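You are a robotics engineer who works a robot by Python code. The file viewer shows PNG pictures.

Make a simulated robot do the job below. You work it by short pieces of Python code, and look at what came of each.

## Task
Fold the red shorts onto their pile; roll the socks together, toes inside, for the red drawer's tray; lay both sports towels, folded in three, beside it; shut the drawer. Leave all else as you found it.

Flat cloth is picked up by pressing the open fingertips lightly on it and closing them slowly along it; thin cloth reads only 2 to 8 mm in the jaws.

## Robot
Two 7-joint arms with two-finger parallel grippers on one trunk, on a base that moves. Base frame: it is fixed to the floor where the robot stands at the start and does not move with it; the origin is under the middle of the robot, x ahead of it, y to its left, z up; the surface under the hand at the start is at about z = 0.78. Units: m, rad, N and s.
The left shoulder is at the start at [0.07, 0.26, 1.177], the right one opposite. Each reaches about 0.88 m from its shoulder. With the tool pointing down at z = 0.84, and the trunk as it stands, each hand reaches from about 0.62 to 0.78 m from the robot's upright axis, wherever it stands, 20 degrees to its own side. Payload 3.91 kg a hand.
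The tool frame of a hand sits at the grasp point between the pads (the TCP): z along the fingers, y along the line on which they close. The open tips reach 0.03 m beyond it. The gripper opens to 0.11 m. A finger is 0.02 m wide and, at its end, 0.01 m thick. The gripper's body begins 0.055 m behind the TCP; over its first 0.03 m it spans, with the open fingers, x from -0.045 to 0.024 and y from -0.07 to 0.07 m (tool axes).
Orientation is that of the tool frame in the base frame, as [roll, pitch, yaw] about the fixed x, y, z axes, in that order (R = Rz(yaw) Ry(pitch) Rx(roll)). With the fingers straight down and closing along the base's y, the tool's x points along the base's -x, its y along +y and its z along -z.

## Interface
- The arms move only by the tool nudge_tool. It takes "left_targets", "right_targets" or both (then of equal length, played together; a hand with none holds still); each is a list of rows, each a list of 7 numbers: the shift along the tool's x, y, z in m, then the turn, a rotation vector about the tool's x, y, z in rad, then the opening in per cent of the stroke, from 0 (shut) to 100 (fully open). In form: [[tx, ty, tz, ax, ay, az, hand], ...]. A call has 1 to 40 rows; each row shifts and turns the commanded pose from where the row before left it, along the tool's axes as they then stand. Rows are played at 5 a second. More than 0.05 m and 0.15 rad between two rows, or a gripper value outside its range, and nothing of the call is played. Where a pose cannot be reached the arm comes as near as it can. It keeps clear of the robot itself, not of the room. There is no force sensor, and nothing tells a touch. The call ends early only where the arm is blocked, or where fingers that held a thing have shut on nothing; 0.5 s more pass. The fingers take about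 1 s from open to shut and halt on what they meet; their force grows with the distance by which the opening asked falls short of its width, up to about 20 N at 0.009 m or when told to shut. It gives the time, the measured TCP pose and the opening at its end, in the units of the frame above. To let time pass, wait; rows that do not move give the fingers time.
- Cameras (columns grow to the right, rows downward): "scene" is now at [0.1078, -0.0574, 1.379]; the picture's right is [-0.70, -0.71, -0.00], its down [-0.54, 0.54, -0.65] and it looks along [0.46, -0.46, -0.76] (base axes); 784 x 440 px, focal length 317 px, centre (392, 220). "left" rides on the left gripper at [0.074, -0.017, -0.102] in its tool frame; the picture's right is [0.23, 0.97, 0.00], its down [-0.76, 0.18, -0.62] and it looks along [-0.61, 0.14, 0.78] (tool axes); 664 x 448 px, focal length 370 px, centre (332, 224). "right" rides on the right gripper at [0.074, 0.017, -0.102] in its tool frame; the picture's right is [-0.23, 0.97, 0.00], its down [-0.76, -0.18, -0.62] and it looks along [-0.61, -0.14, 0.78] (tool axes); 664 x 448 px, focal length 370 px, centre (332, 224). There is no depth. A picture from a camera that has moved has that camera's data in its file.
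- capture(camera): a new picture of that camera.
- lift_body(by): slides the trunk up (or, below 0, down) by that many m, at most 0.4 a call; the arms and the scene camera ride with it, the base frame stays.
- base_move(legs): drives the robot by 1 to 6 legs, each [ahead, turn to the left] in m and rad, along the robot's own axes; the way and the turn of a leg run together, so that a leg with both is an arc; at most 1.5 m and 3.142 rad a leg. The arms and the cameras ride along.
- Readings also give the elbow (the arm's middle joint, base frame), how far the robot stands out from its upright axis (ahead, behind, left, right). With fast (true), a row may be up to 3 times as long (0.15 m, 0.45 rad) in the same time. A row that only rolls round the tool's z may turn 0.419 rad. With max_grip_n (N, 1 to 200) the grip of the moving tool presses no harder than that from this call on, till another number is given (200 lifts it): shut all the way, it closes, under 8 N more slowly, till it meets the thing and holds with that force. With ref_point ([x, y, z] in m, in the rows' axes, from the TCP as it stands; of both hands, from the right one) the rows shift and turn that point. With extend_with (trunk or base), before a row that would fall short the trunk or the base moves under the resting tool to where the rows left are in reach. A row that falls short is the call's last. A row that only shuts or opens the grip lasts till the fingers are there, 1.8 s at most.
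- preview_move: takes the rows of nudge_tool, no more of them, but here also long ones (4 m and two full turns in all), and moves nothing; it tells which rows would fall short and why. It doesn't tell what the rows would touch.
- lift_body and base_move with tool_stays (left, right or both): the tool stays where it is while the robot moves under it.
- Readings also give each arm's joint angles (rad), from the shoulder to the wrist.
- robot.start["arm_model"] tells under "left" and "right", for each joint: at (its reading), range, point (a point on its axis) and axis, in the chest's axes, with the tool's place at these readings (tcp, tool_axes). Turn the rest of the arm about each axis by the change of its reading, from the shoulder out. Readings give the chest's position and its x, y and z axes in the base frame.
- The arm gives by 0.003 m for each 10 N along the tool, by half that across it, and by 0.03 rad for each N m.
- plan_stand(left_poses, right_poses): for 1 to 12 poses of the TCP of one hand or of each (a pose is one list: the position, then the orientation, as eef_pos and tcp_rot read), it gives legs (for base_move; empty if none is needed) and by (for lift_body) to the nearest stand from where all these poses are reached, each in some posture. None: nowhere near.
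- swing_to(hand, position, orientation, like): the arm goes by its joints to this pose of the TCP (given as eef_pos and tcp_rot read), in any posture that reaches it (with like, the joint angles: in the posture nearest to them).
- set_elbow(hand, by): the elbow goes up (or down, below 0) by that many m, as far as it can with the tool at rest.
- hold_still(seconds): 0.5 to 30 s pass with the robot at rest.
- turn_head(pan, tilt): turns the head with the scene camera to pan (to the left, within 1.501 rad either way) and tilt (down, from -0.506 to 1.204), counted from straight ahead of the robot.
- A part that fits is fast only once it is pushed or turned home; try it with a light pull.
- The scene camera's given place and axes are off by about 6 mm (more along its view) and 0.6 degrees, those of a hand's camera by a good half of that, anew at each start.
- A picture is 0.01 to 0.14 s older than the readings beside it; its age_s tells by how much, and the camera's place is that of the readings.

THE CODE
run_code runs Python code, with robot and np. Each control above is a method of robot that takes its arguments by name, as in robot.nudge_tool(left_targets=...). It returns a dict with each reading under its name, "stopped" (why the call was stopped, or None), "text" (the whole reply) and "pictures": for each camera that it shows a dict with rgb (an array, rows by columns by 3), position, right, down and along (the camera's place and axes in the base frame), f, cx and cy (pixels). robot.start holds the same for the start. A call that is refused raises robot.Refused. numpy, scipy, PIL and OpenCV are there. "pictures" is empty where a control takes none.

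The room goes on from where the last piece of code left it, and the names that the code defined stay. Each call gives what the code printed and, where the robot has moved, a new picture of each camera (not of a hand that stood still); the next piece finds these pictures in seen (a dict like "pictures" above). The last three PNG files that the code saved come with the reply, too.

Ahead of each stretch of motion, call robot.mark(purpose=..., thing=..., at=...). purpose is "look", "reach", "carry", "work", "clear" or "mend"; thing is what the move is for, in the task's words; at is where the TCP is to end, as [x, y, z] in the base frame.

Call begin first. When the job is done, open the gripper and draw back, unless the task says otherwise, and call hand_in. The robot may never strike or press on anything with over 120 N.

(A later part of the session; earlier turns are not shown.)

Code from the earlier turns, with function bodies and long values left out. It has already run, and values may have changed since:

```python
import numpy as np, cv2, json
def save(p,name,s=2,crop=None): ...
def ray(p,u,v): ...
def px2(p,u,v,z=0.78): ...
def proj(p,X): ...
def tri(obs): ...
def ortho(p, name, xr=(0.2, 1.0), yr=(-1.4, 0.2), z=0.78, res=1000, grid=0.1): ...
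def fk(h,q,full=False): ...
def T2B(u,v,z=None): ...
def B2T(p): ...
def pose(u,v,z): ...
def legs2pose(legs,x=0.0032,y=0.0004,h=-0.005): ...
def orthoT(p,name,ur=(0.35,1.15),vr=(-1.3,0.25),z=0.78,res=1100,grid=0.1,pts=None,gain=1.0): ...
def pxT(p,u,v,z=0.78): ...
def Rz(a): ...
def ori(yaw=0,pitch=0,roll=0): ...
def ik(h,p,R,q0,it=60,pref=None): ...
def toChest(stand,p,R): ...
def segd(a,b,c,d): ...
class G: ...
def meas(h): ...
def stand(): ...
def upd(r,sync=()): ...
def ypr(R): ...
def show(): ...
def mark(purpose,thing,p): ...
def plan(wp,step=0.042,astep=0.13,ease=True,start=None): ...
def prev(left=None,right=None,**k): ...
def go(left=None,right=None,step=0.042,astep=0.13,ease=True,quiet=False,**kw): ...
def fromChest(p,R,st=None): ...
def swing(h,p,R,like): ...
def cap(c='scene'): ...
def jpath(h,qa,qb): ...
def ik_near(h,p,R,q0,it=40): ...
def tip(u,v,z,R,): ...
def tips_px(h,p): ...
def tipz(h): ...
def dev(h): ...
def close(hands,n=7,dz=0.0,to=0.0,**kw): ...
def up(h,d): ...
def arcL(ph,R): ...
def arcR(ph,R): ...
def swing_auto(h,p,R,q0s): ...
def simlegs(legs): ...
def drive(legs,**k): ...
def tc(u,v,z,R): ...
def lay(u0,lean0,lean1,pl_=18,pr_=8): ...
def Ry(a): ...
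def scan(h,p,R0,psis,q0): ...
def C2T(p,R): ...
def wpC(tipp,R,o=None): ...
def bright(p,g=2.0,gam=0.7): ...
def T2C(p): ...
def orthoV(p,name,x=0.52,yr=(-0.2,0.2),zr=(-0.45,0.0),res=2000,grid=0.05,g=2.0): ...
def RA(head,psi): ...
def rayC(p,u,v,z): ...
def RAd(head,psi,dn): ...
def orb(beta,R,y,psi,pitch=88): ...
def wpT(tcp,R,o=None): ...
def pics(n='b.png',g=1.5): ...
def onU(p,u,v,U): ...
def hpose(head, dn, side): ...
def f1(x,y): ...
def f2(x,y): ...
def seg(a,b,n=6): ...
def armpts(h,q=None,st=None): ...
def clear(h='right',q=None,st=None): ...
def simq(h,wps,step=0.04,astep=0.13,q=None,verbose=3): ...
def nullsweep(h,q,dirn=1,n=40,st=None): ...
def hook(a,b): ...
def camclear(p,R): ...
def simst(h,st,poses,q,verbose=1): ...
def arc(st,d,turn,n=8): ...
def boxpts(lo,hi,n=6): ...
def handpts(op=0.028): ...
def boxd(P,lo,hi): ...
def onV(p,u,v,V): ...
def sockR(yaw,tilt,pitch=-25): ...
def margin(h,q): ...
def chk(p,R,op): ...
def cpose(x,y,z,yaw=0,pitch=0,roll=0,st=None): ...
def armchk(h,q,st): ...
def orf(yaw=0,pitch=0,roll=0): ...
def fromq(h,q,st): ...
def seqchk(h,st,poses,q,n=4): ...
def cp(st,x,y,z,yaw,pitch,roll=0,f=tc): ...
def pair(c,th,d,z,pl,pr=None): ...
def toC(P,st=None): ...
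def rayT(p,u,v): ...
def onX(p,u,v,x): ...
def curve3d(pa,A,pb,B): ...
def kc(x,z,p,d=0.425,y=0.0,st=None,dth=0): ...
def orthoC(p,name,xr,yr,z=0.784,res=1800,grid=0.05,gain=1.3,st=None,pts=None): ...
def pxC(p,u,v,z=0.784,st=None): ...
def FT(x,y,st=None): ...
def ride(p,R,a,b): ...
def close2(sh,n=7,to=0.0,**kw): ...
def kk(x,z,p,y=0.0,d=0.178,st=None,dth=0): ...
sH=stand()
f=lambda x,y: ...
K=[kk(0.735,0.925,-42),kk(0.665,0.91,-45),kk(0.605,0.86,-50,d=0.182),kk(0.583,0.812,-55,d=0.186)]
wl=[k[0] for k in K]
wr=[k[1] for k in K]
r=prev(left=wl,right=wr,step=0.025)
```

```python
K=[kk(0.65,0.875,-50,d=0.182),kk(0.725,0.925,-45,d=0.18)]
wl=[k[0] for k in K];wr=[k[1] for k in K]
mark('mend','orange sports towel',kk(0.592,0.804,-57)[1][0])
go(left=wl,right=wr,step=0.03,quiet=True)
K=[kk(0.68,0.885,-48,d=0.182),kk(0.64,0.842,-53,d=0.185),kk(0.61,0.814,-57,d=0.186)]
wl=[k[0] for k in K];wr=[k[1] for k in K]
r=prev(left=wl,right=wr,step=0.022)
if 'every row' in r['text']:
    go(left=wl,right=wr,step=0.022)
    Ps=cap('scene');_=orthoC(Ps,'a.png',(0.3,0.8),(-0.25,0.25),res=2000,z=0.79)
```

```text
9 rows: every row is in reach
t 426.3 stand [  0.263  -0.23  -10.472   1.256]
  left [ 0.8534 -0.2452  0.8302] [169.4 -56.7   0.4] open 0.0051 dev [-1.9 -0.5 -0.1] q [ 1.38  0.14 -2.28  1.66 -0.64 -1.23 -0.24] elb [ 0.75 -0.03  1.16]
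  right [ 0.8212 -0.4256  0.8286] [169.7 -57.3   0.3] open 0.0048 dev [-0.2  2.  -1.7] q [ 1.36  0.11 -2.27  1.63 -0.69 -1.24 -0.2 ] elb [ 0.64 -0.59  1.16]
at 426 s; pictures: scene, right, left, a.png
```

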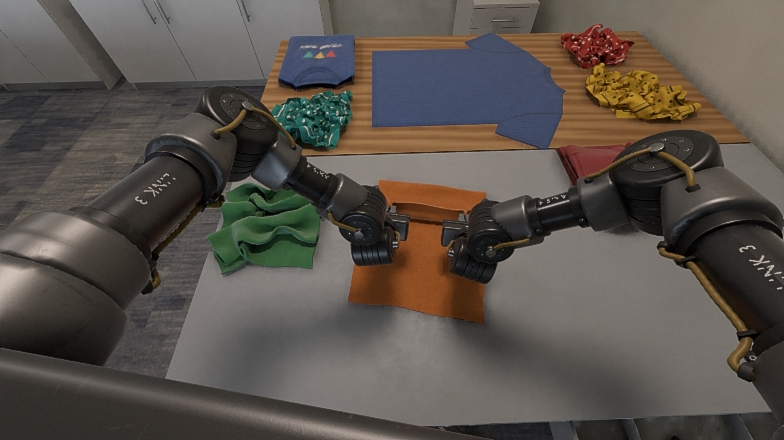

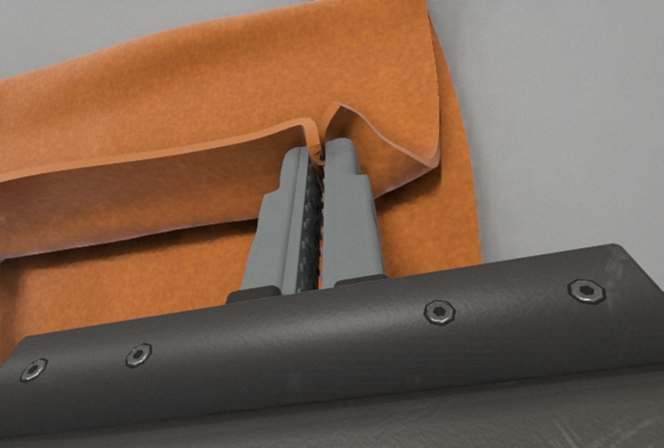

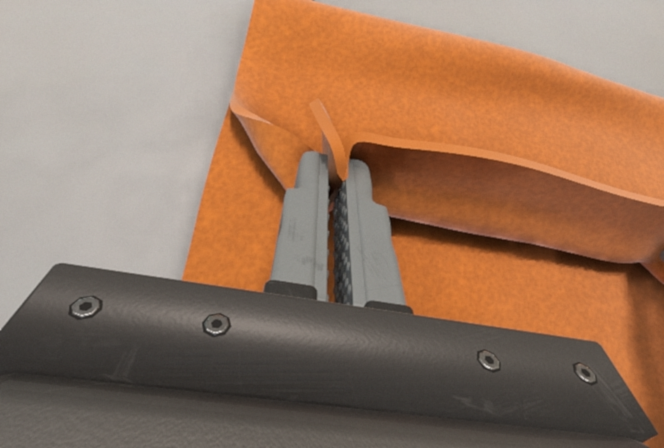

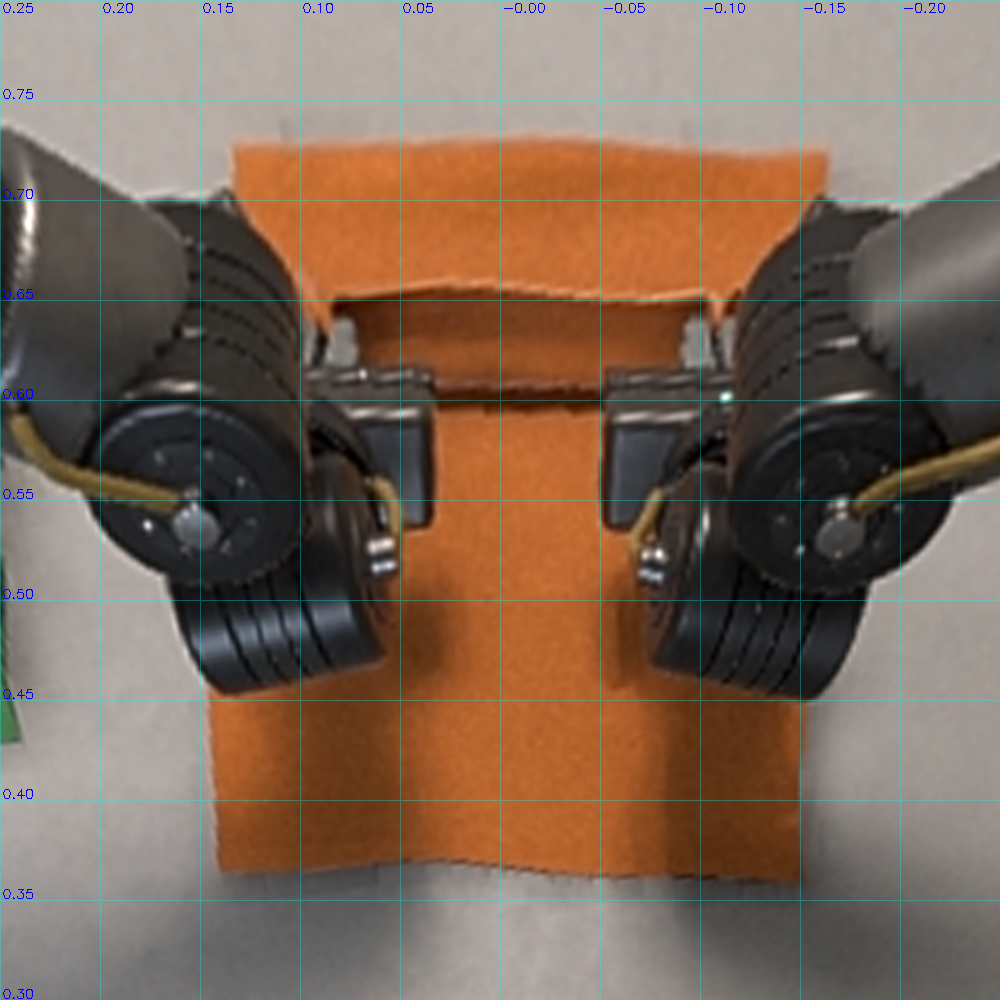

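```python
k=kk(0.59,0.808,-57,d=0.188);mark('work','orange sports towel',k[1][0])
go(left=[k[0]],right=[k[1]],step=0.012,quiet=True)
k1=kk(0.588,0.808,-57,d=0.215)
go(left=[(*k1[0],35)],right=[(*k1[1],35)],quiet=True);print(G.st['left_opening'],G.st['right_opening'])
K=[kk(0.535,0.822,-55,d=0.218),kk(0.44,0.85,-38,d=0.225)]
mark('clear','orange sports towel',K[-1][1][0])
wl=[(*k[0],44) for k in K];wr=[(*k[1],44) for k in K]
r=prev(left=wl,right=wr,step=0.025)
if 'every row' in r['text']:
    go(left=wl,right=wr,step=0.025)
    Ps=cap('scene');_=orthoC(Ps,'a.png',(0.3,0.8),(-0.25,0.25),res=2000,z=0.79)
```

```text
0.0381 0.0387
7 rows: every row is in reach
t 430.6 stand [  0.263  -0.23  -10.472   1.256]
  left [ 0.6979 -0.195   0.8748] [169.4 -38.    0.2] open 0.0489 dev [-0.3  0.8  1.2] q [ 0.19  0.3  -0.7   2.24 -0.62 -1.73 -1.78] elb [0.49 0.08 0.9 ]
  right [ 0.6582 -0.4161  0.8713] [169.3 -38.2  -0. ] open 0.0486 dev [ 0.9  1.  -2.3] q [ 0.21  0.27 -0.71  2.22 -0.7  -1.74 -1.7 ] elb [ 0.37 -0.6   0.9 ]
at 431 s; pictures: scene, right, left, a.png
```

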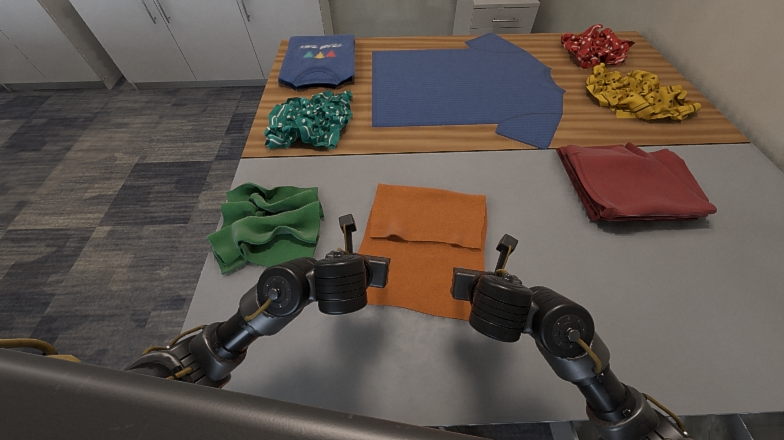

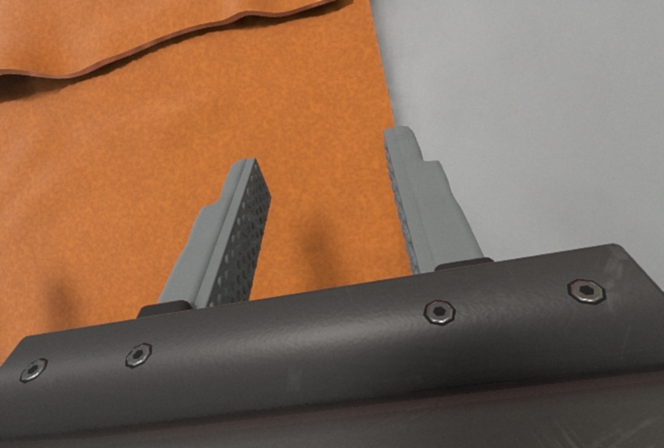

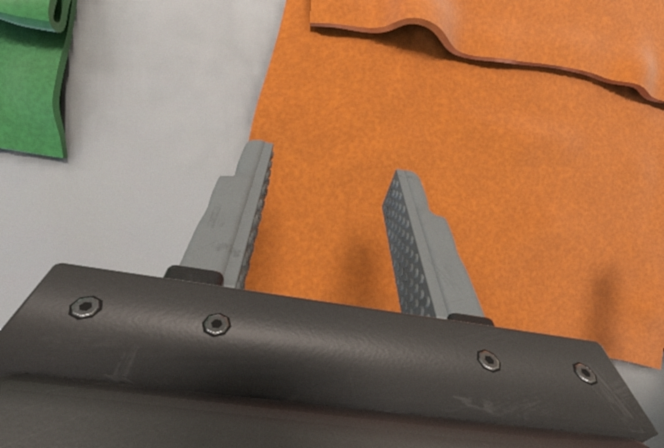

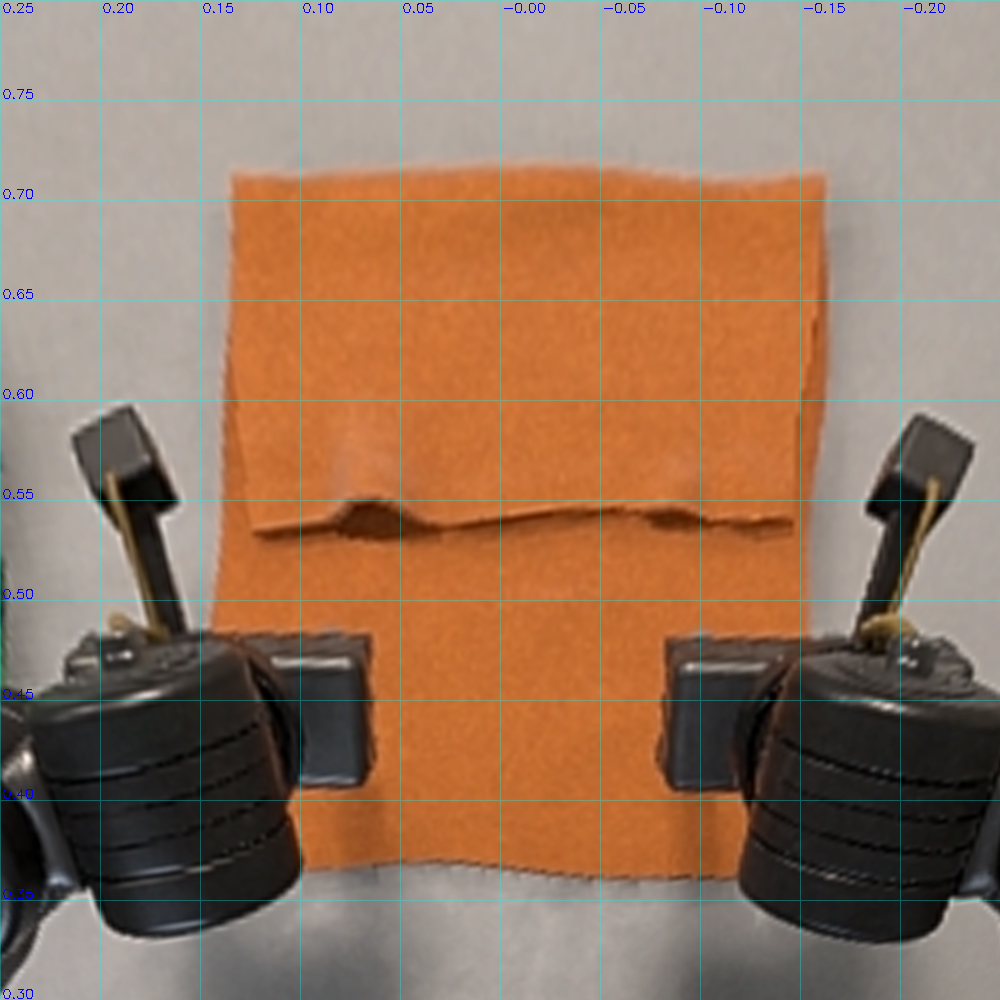

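```python
Pl,Pr=seen['left'],seen['right']
print('L edge',pxC(Pl,252,135).round(3),pxC(Pl,283,5).round(3),'flap corner',pxC(Pl,310,25,0.79).round(3),'R corner via L',pxC(Pl,660,368).round(3),pxC(Pl,615,361).round(3))
print('R edge',pxC(Pr,393,122).round(3),pxC(Pr,372,5).round(3),'flap',pxC(Pr,345,2,0.79).round(3),pxC(Pr,70,74,0.79).round(3))
sF=sH
def tipC(x,y,z,R): return tip(*FT(x,y),z,R)
R2=ori(sH[2]+180,-40)
gl=tipC(0.384,0.112,0.7818,R2);gr=tipC(0.379,-0.111,0.7818,R2)
ey=np.array([-np.sin(np.radians(sH[2])),np.cos(np.radians(sH[2])),0])
K=[kk(0.42,0.87,-30),kk(0.52,0.925,-18),kk(0.61,0.87,-5),kk(0.665,0.82,5)]
r=prev(left=[(gl+[0,0,0.02],R2),(gl,R2),(gl-ey*0.02,R2)]+[k[0] for k in K],right=[(gr+[0,0,0.02],R2),(gr,R2),(gr+ey*0.02,R2)]+[k[1] for k in K])
```

```text
L edge [0.459 0.153 0.784] [0.535 0.149 0.784] flap corner [0.525 0.132 0.79 ] R corner via L [ 0.359 -0.143  0.784] [ 0.36  -0.107  0.784]
R edge [ 0.469 -0.142  0.784] [ 0.536 -0.143  0.784] flap [ 0.539 -0.128  0.79 ] [0.54  0.047 0.79 ]
14 rows: left hand would fall short: row 7, 8, 9 (row 7: joint 6 at its end (1 is at the shoulder); short by 0.017 m and 0.035 rad; another posture of the arm reaches the last pose; with extend_with the robot looks for a place from which the rows are in reach)
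right hand would fall short: row 7, 8, 9 (row 7: joint 6 at its end (1 is at the shoulder); short by 0.011 m and 0.017 rad; another posture of the arm reaches the last pose; with extend_with the robot looks for a place from which the rows are in reach)
at 431 s; pictures: scene
```

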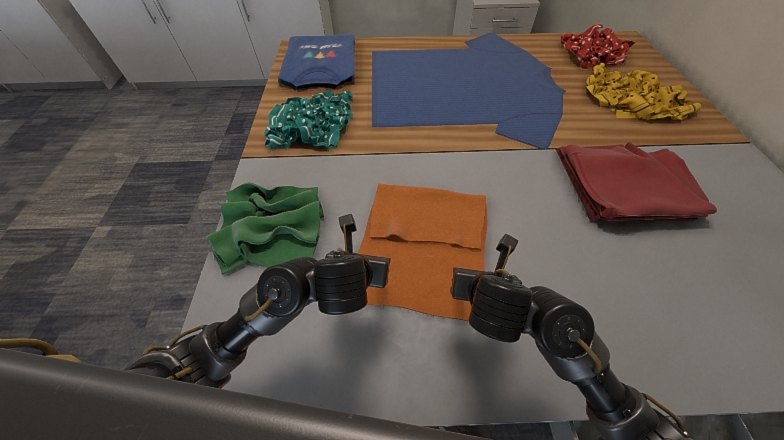

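```python
gl=tipC(0.383,0.116,0.7818,R2);gr=tipC(0.377,-0.107,0.7818,R2)
for ps in ((-42,-42,-30,-12),(-40,-35,-15,0),(-45,-45,-25,-5)):
    K=[kk(0.42,0.86,ps[0],y=0.004),kk(0.52,0.91,ps[1],y=0.004),kk(0.61,0.865,ps[2],y=0.004),kk(0.665,0.82,ps[3],y=0.004)]
    r=prev(left=[(gl+[0,0,0.02],R2),(gl,R2),(gl-ey*0.02,R2)]+[k[0] for k in K],right=[(gr+[0,0,0.02],R2),(gr,R2),(gr+ey*0.02,R2)]+[k[1] for k in K],step=0.03)
print(robot.start['arm_model']['left']['range'])
```

```text
18 rows: every row is in reach
18 rows: every row is in reach
18 rows: every row is in reach
[[-1.15192, 2.96706], [-0.40143, 2.56563], [-2.56563, 2.56563], [0.03491, 2.51327], [-1.46608, 1.46608], [-2.00713, 2.00713], [-3.00197, 3.00197]]
at 431 s; pictures: scene
```

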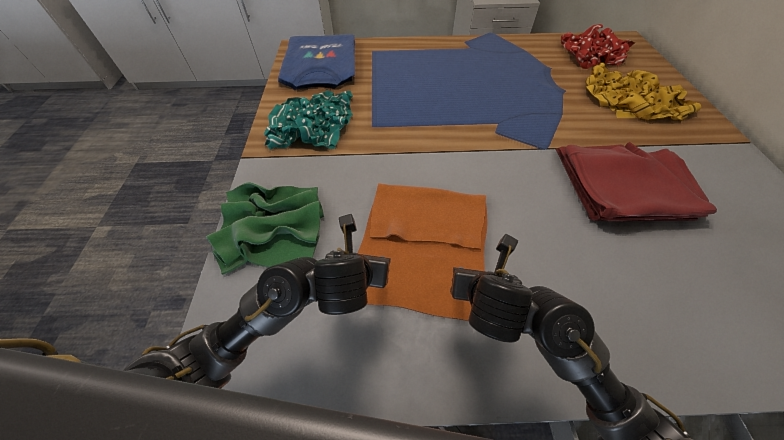

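```python
mark('reach','orange sports towel',gl)
go(left=[(gl+[0,0,0.022],R2,44),(gl,R2,44)],right=[(gr+[0,0,0.022],R2,44),(gr,R2,44)],step=[0.03,0.012])
```

```text
t 432.1 stand [  0.263  -0.23  -10.472   1.256]
  left [ 0.649  -0.1827  0.8131] [ 1.694e+02 -4.010e+01 -1.000e-01] open 0.0489 dev [-0.5  0.6  1.9] q [ 0.37  0.44 -1.12  2.18 -1.02 -1.7  -0.96] elb [0.54 0.12 0.93]
  right [ 0.6044 -0.4002  0.8116] [169.1 -41.    0. ] open 0.0486 dev [1.4 1.3 0.4] q [ 0.38  0.39 -1.15  2.15 -1.06 -1.75 -0.91] elb [ 0.4  -0.64  0.93]
at 432 s; pictures: scene, right, left
```

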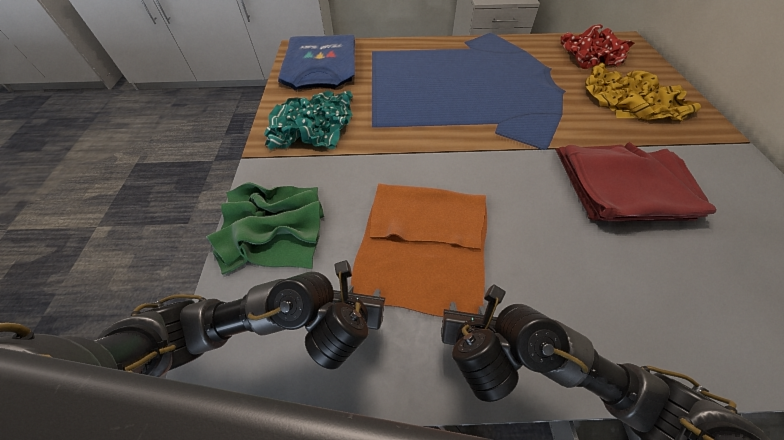

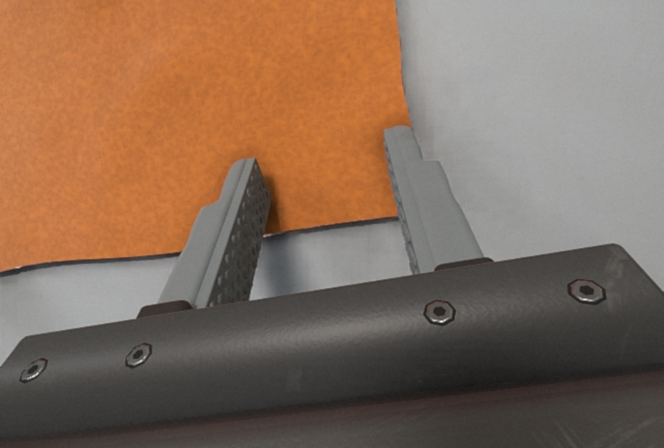

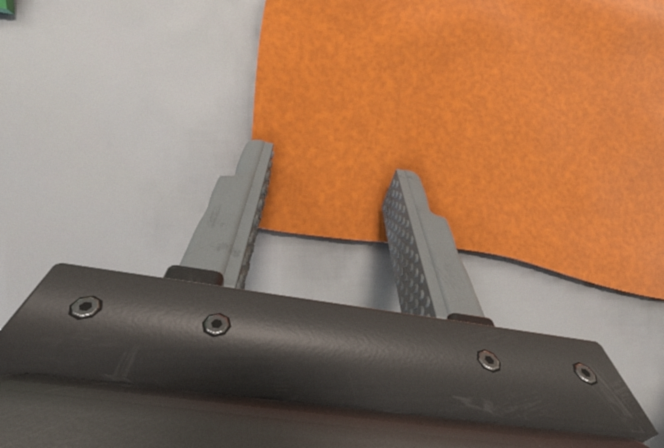

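```python
go(right=[(gr+[0,0,-0.0017],R2,44)],quiet=True);print(dev('right'))
close2({'left':-ey*0.02,'right':ey*0.02})
```

```text
[1.3 1.3 1.9]
closed [('left', 0.0042, array([-1. ,  0.2,  1.5])), ('right', 0.0111, array([0.7, 0.3, 1.9]))]
at 435 s; pictures: scene, right, left
```

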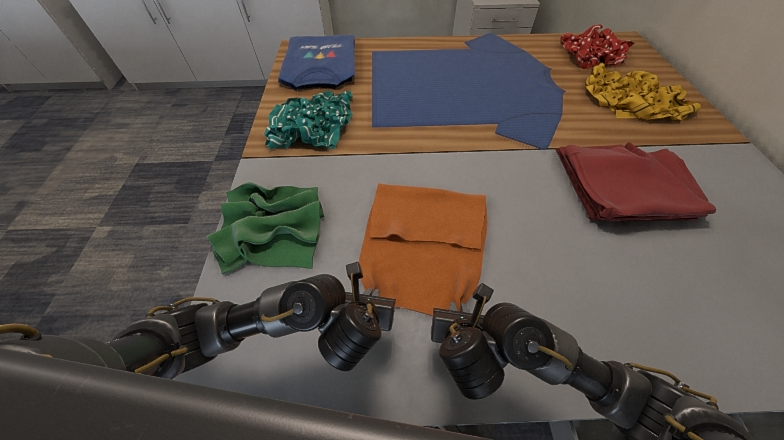

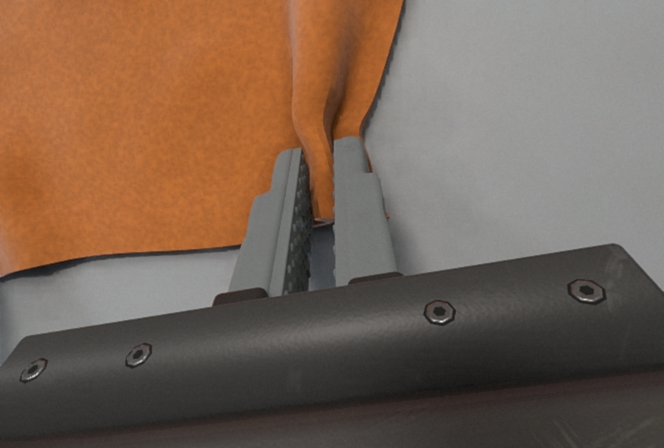

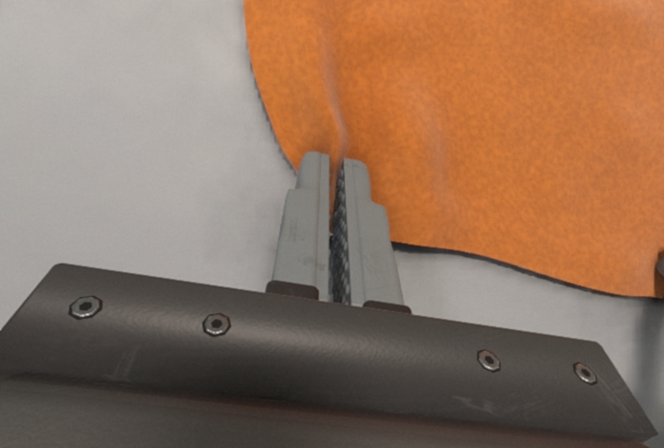

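```python
d2=0.186
K=[kk(0.392,0.825,-40,y=0.004,d=d2),kk(0.45,0.89,-38,y=0.004,d=d2),kk(0.53,0.912,-30,y=0.004,d=d2),kk(0.585,0.885,-16,y=0.003,d=d2),kk(0.628,0.845,-4,y=0.002,d=d2),kk(0.652,0.822,4,y=0.002,d=d2+0.002)]
wl=[k[0] for k in K];wr=[k[1] for k in K]
r=prev(left=wl,right=wr,step=0.025)
mark('work','orange sports towel',wr[-1][0])
if 'every row' in r['text']:
    print(G.st['right_opening'])
    go(left=wl,right=wr,step=0.025)
    Ps=cap('scene');_=orthoC(Ps,'a.png',(0.35,0.8),(-0.25,0.25),res=2000,z=0.795)
```

```text
17 rows: every row is in reach
0.0111
t 438.4 stand [  0.263  -0.23  -10.472   1.256]
  left [ 0.9236 -0.2547  0.8526] [169.4   4.2  -0. ] open 0.0042 dev [-0.3 -0.3  0.7] q [ 0.86 -0.2  -0.09  0.81 -0.23 -1.76 -2.7 ] elb [ 0.66 -0.12  1.04]
  right [ 0.8903 -0.439   0.8513] [169.4   3.6   0.2] open 0.0108 dev [ 0.6  0.3 -0.6] q [ 0.87 -0.21 -0.1   0.77 -0.31 -1.73 -2.6 ] elb [ 0.6  -0.48  1.04]
at 438 s; pictures: scene, right, left, a.png
```

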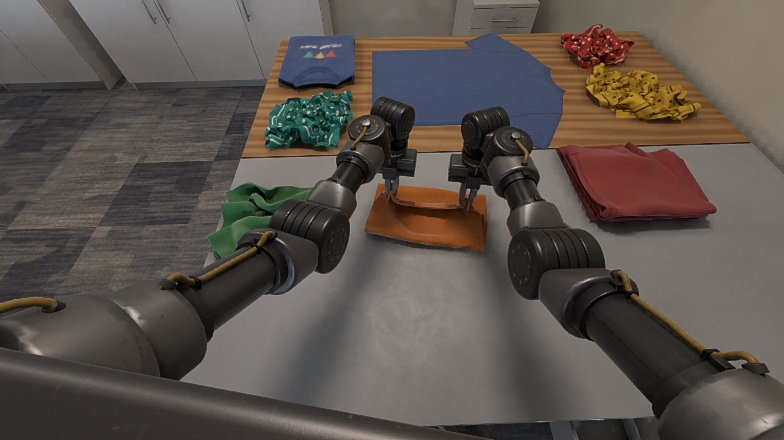

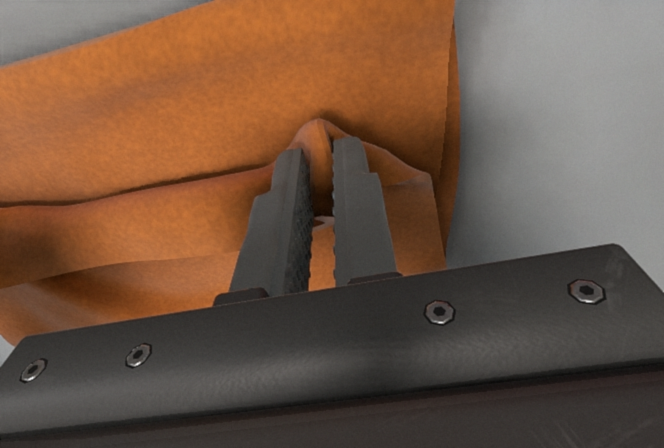

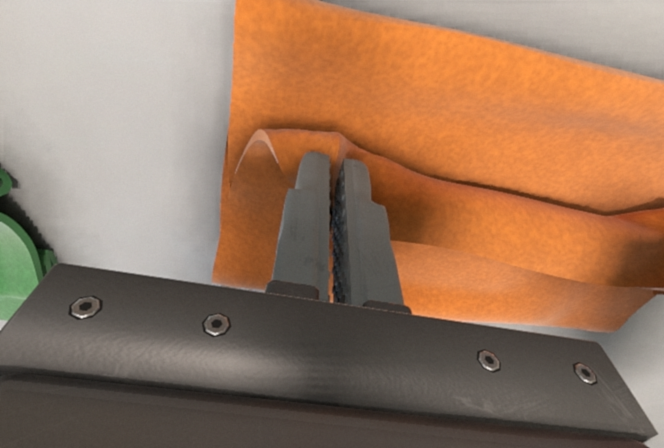

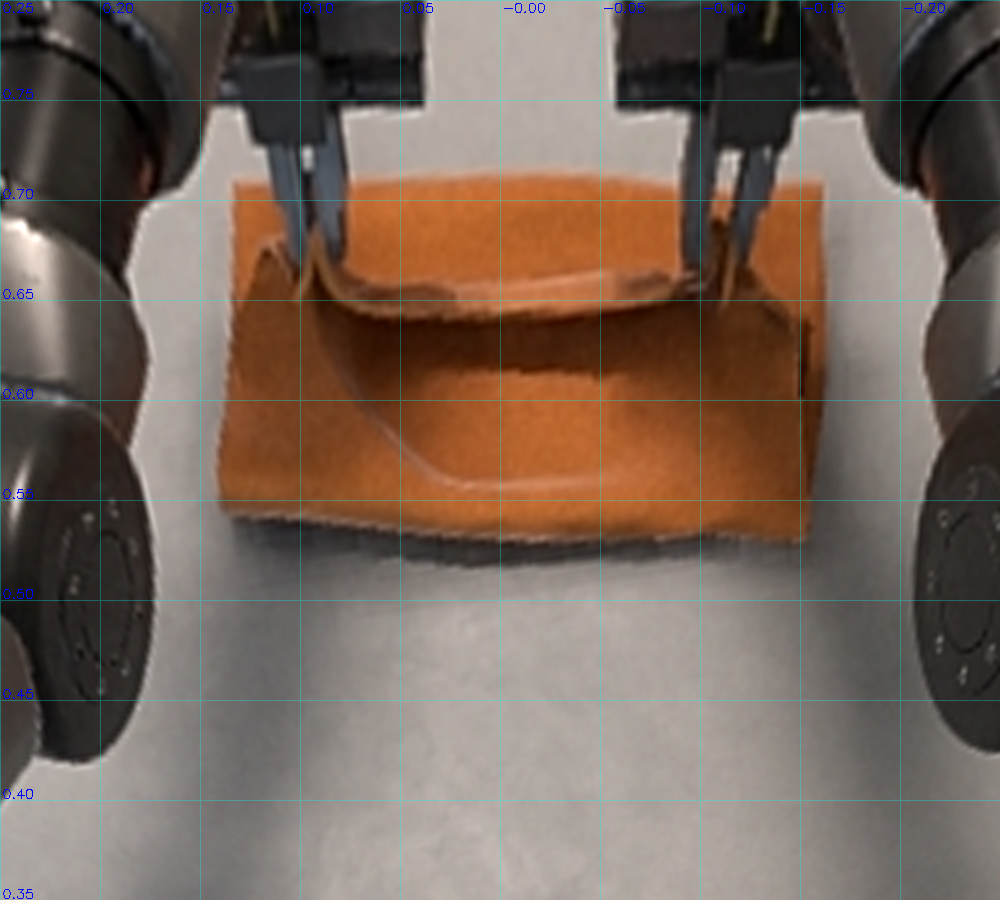

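```python
mark('clear','orange sports towel',kk(0.64,0.88,-10)[1][0])
k1=kk(0.657,0.822,4,y=0.002,d=0.214)
go(left=[(*k1[0],36)],right=[(*k1[1],36)],quiet=True);print(G.st['left_opening'],G.st['right_opening'])
K=[kk(0.678,0.84,-3,y=0.002,d=0.22),kk(0.665,0.885,-12,y=0.002,d=0.22)]
wl=[(*k[0],44) for k in K];wr=[(*k[1],44) for k in K]
r=prev(left=wl,right=wr,step=0.02)
if 'every row' in r['text']:
    go(left=wl,right=wr,step=0.02)
    Ps=cap('scene');_=orthoC(Ps,'a.png',(0.45,0.8),(-0.25,0.25),res=2400,z=0.795)
```

```text
0.039 0.039
5 rows: every row is in reach
t 441.3 stand [  0.263  -0.23  -10.472   1.255]
  left [ 0.9307 -0.2391  0.915 ] [ 1.694e+02 -1.190e+01  1.000e-01] open 0.048 dev [-0.7  0.4  0.7] q [ 0.73 -0.18 -0.08  1.26 -0.44 -1.83 -2.55] elb [ 0.63 -0.11  1.  ]
  right [ 0.8913 -0.4549  0.9132] [ 1.694e+02 -1.240e+01  1.000e-01] open 0.048 dev [-0.1  0.9 -1.1] q [ 0.74 -0.18 -0.13  1.25 -0.4  -1.8  -2.55] elb [ 0.56 -0.48  1.  ]
at 441 s; pictures: scene, right, left, a.png
```

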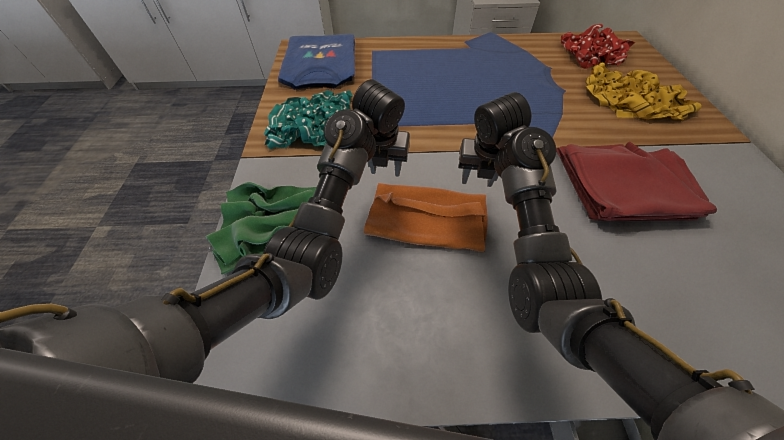

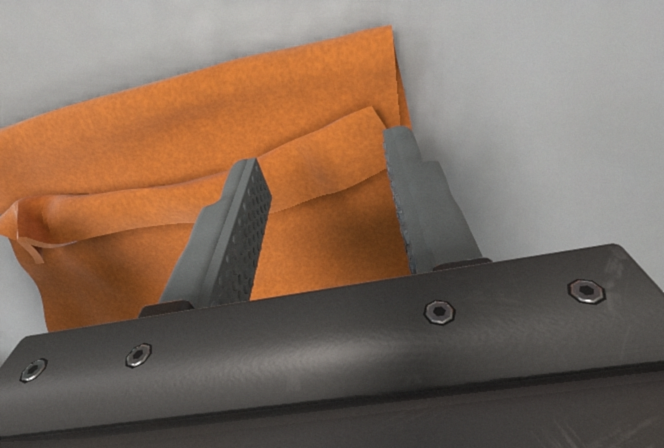

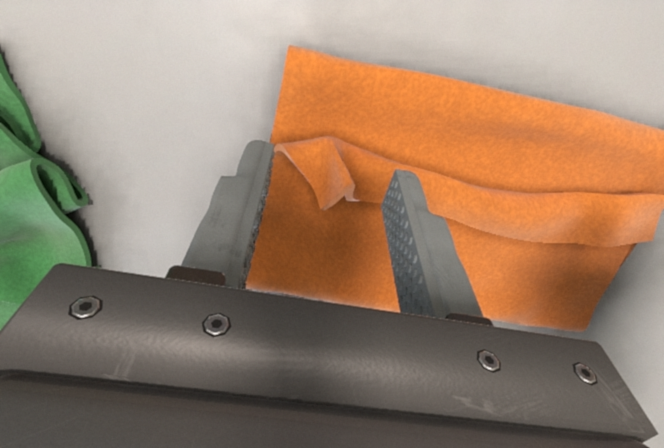

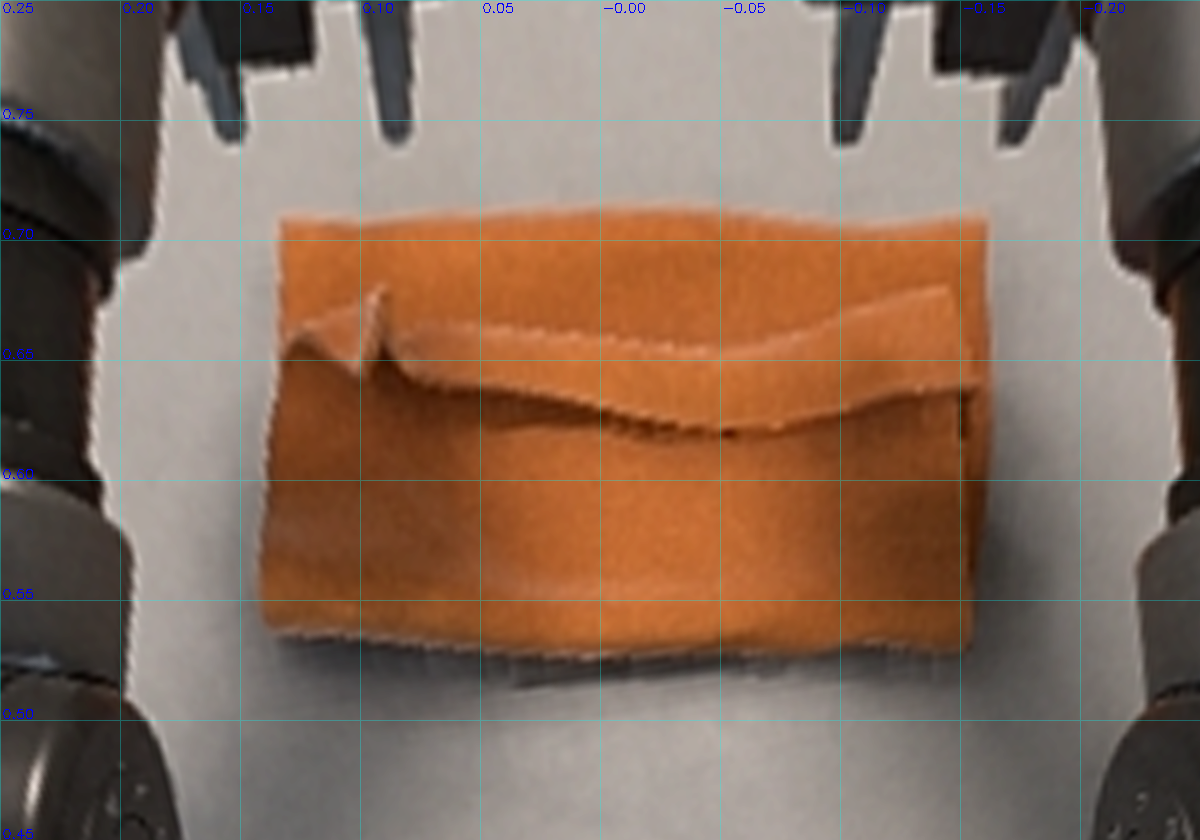

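```python
Pl,Pr=seen['left'],seen['right']
save(bright(Ps,1.4),'a.png',9,(355,170,500,260));save(Pl,'b.png',3,(230,30,664,340));save(bright(Pr,1.3),'c.png',3,(0,20,430,340))
```

```text
at 441 s; pictures: a.png, b.png, c.png
```

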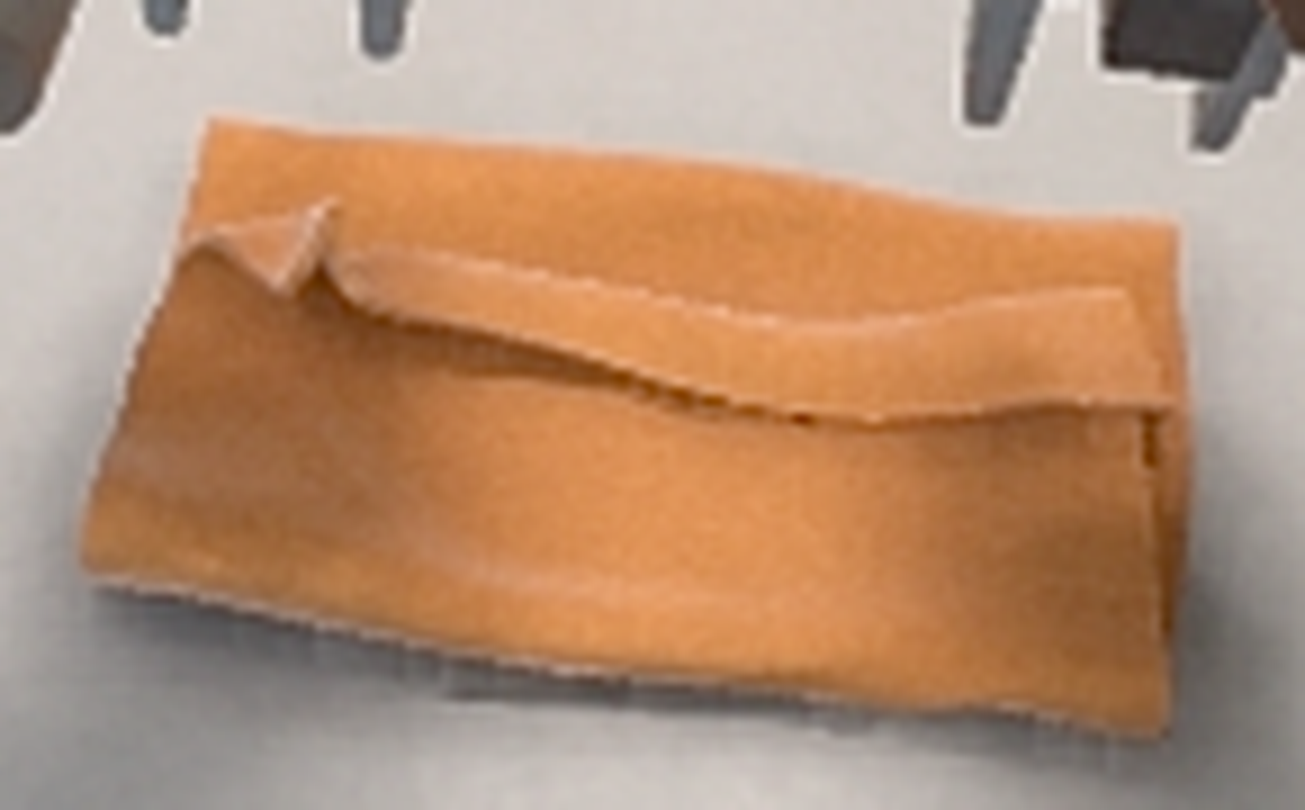

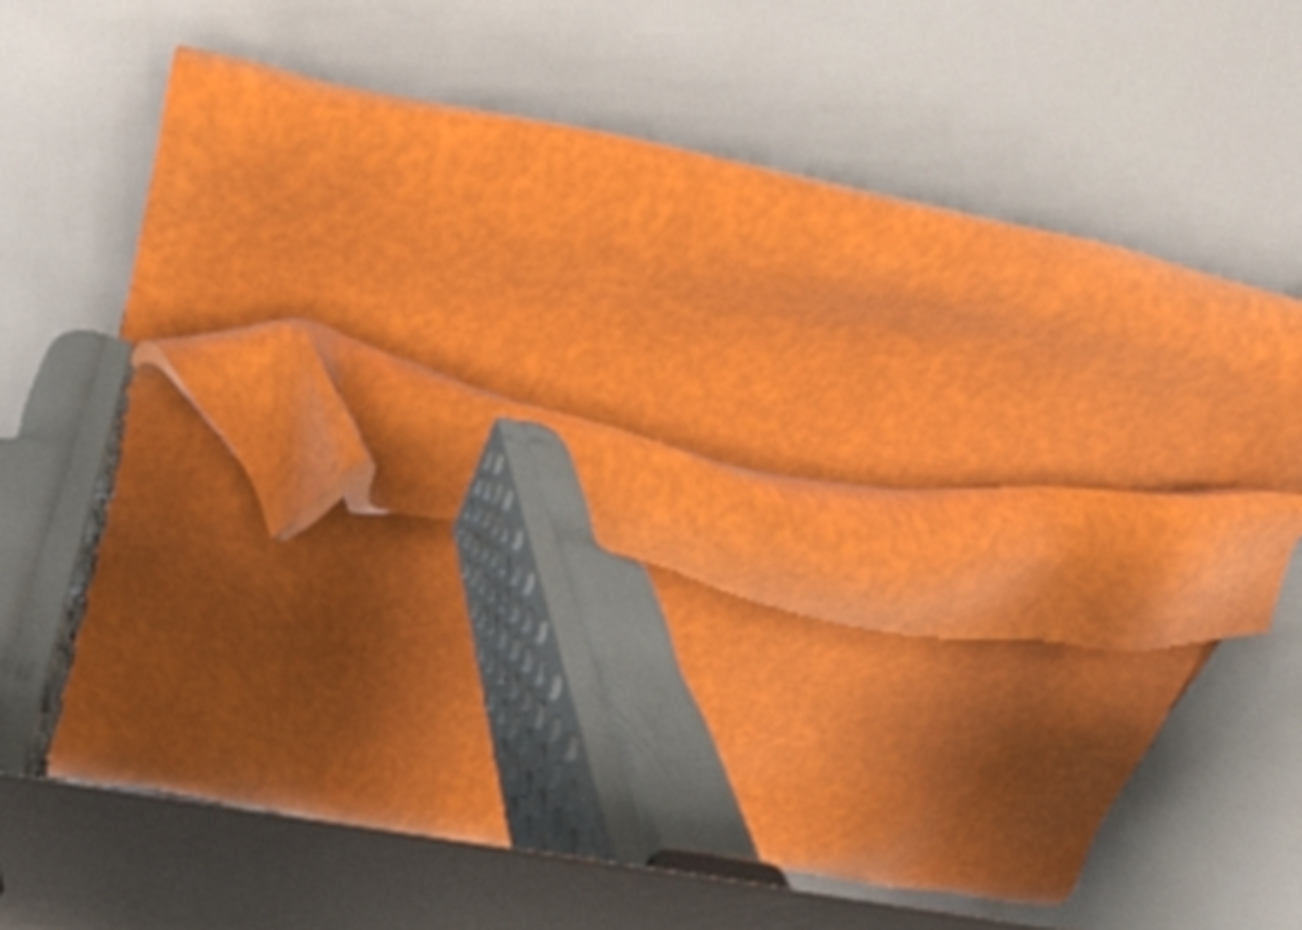

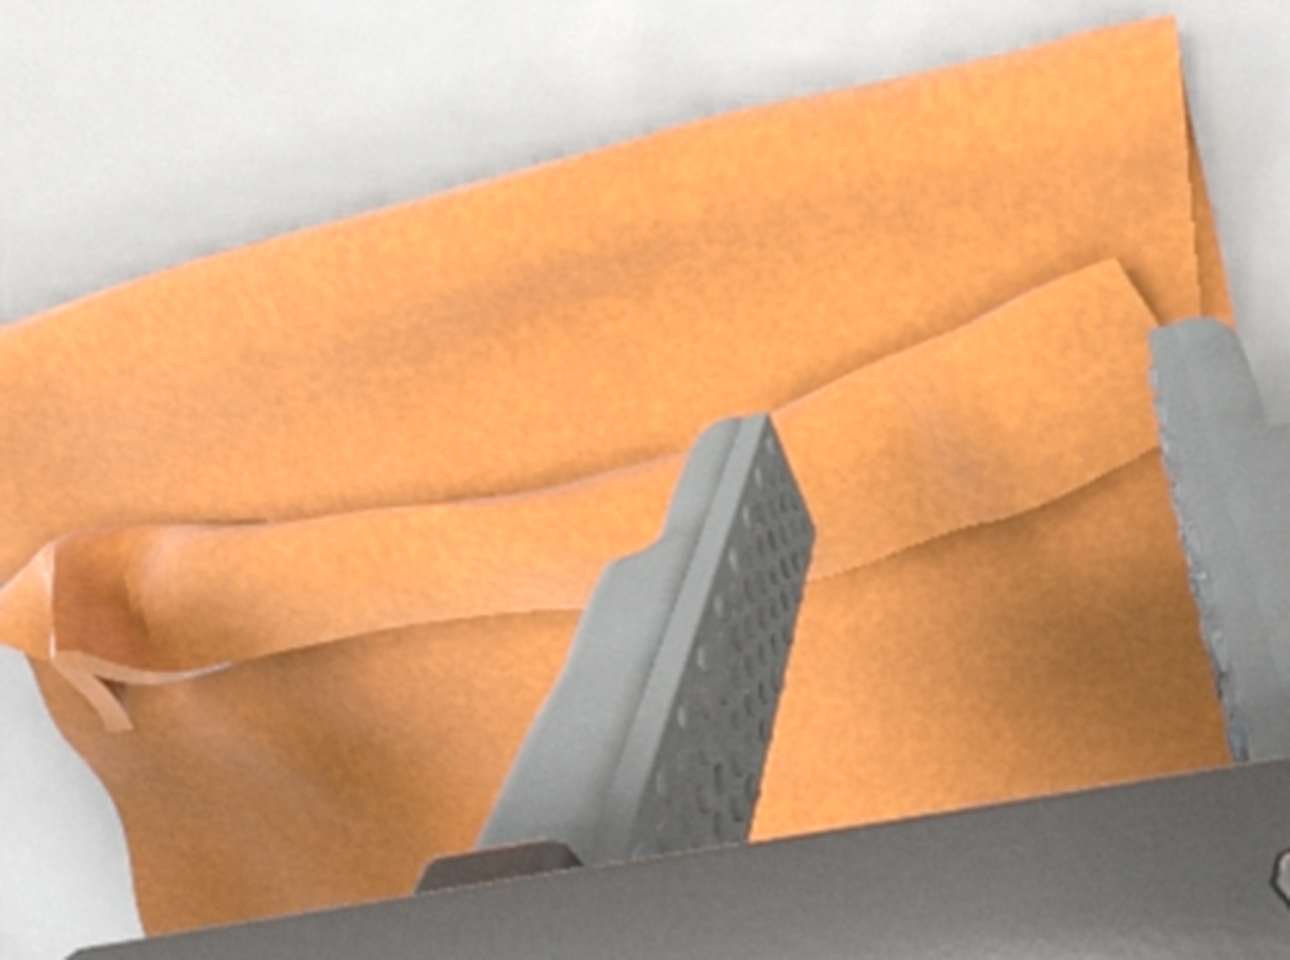

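```python
fl=lambda x,y:(230+x/3,30+y/3);fr=lambda x,y:(x/3,20+y/3);fs=lambda x,y:(355+x/9,170+y/9)
def T3(l): 
    X,res=tri(l);return toC(B2T(X)).round(3),np.abs(res).max().round(1)
print('left tip',T3([(Pl,*fl(280,540)),(Pr,*fr(128,728))]))
print('left pleat top',T3([(Pl,*fl(374,466)),(Pr,*fr(55,655))]))
print('right tip',T3([(Pl,*fl(1268,633)),(Ps,*fs(1170,408))]))
print('curl right end',T3([(Pl,*fl(1298,495)),(Pr,*fr(1115,259))]))
print('far right corner',T3([(Ps,*fs(1180,224)),(Pr,*fr(1174,18))]),'far left',T3([(Ps,*fs(209,121)),(Pl,*fl(178,46))]))
print('near right',T3([(Pl,*fl(1068,900)),(Ps,*fs(1165,738))]))
edge=[fs(*p) for p in [(355,308),(430,322),(520,342),(620,372),(700,398),(790,413),(870,419),(980,410),(1060,401),(1170,408)]]
for x in curve3d(Ps,edge,Pl,[fl(*p) for p in [(400,514),(450,519),(660,570),(760,603),(860,628),(950,638),(1040,640),(1150,650)]]): print(x)
```

```text
left tip (array([0.622, 0.104, 0.83 ]), np.float64(3.5))
left pleat top (array([0.646, 0.092, 0.844]), np.float64(4.4))
right tip (array([ 0.632, -0.153,  0.8  ]), np.float64(6.0))
curl right end (array([ 0.669, -0.128,  0.803]), np.float64(4.6))
far right corner (array([ 0.709, -0.154,  0.796]), np.float64(14.1)) far left (array([0.702, 0.136, 0.8  ]), np.float64(7.3))
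near right (array([ 0.533, -0.156,  0.79 ]), np.float64(1.2))
(array([0.624, 0.078, 0.814]), np.float64(1.0))
(array([0.625, 0.067, 0.814]), np.float64(0.2))
(array([0.621, 0.016, 0.81 ]), np.float64(0.1))
(array([ 0.616, -0.012,  0.808]), np.float64(0.2))
(array([ 0.614, -0.04 ,  0.805]), np.float64(0.1))
(array([ 0.615, -0.065,  0.804]), np.float64(0.0))
(array([ 0.619, -0.087,  0.804]), np.float64(0.2))
(array([ 0.624, -0.112,  0.808]), np.float64(0.3))
at 441 s; pictures: none, as the robot has not moved
```

```python
def kc2(x,z,p,yl,yr,ol,orr,st=None):
    st=st or sF;R=ori(st[2]+180,p)
    return (tc(*FT(x,yl,st),z,R),R,ol),(tc(*FT(x,yr,st),z,R),R,orr)
K=[kc2(0.60,0.86,-8,0.08,-0.08,40,55),kc2(0.592,0.801,-4,0.078,-0.08,40,55),kc2(0.65,0.800,-4,0.088,-0.085,44,58),kc2(0.685,0.805,-10,0.097,-0.09,48,60),kc2(0.715,0.825,-20,0.105,-0.095,50,60)]
wl=[k[0] for k in K];wr=[k[1] for k in K]
r=prev(left=wl,right=wr,step=[0.035,0.025,0.015,0.015,0.02])
mark('mend','orange sports towel',wr[-1][0])
if 'every row' in r['text']:
    go(left=wl,right=wr,step=[0.035,0.025,0.015,0.015,0.02])
    Ps=cap('scene');_=orthoC(Ps,'a.png',(0.45,0.8),(-0.25,0.25),res=2400,z=0.795)
```

```text
14 rows: every row is in reach
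t 444.7 stand [  0.263  -0.23  -10.472   1.255]
  left [ 0.9748 -0.2548  0.8538] [ 1.696e+02 -1.970e+01  1.000e-01] open 0.0561 dev [-0.5 -0.1  0.6] q [ 0.78 -0.08 -0.3   1.   -0.41 -1.42 -2.44] elb [ 0.65 -0.08  1.01]
  right [ 0.9395 -0.4503  0.8528] [169.3 -20.5   0.3] open 0.0669 dev [ 0.5  1.  -0.4] q [ 0.8  -0.1  -0.35  0.96 -0.36 -1.4  -2.43] elb [ 0.58 -0.51  1.01]
at 445 s; pictures: scene, right, left, a.png
```

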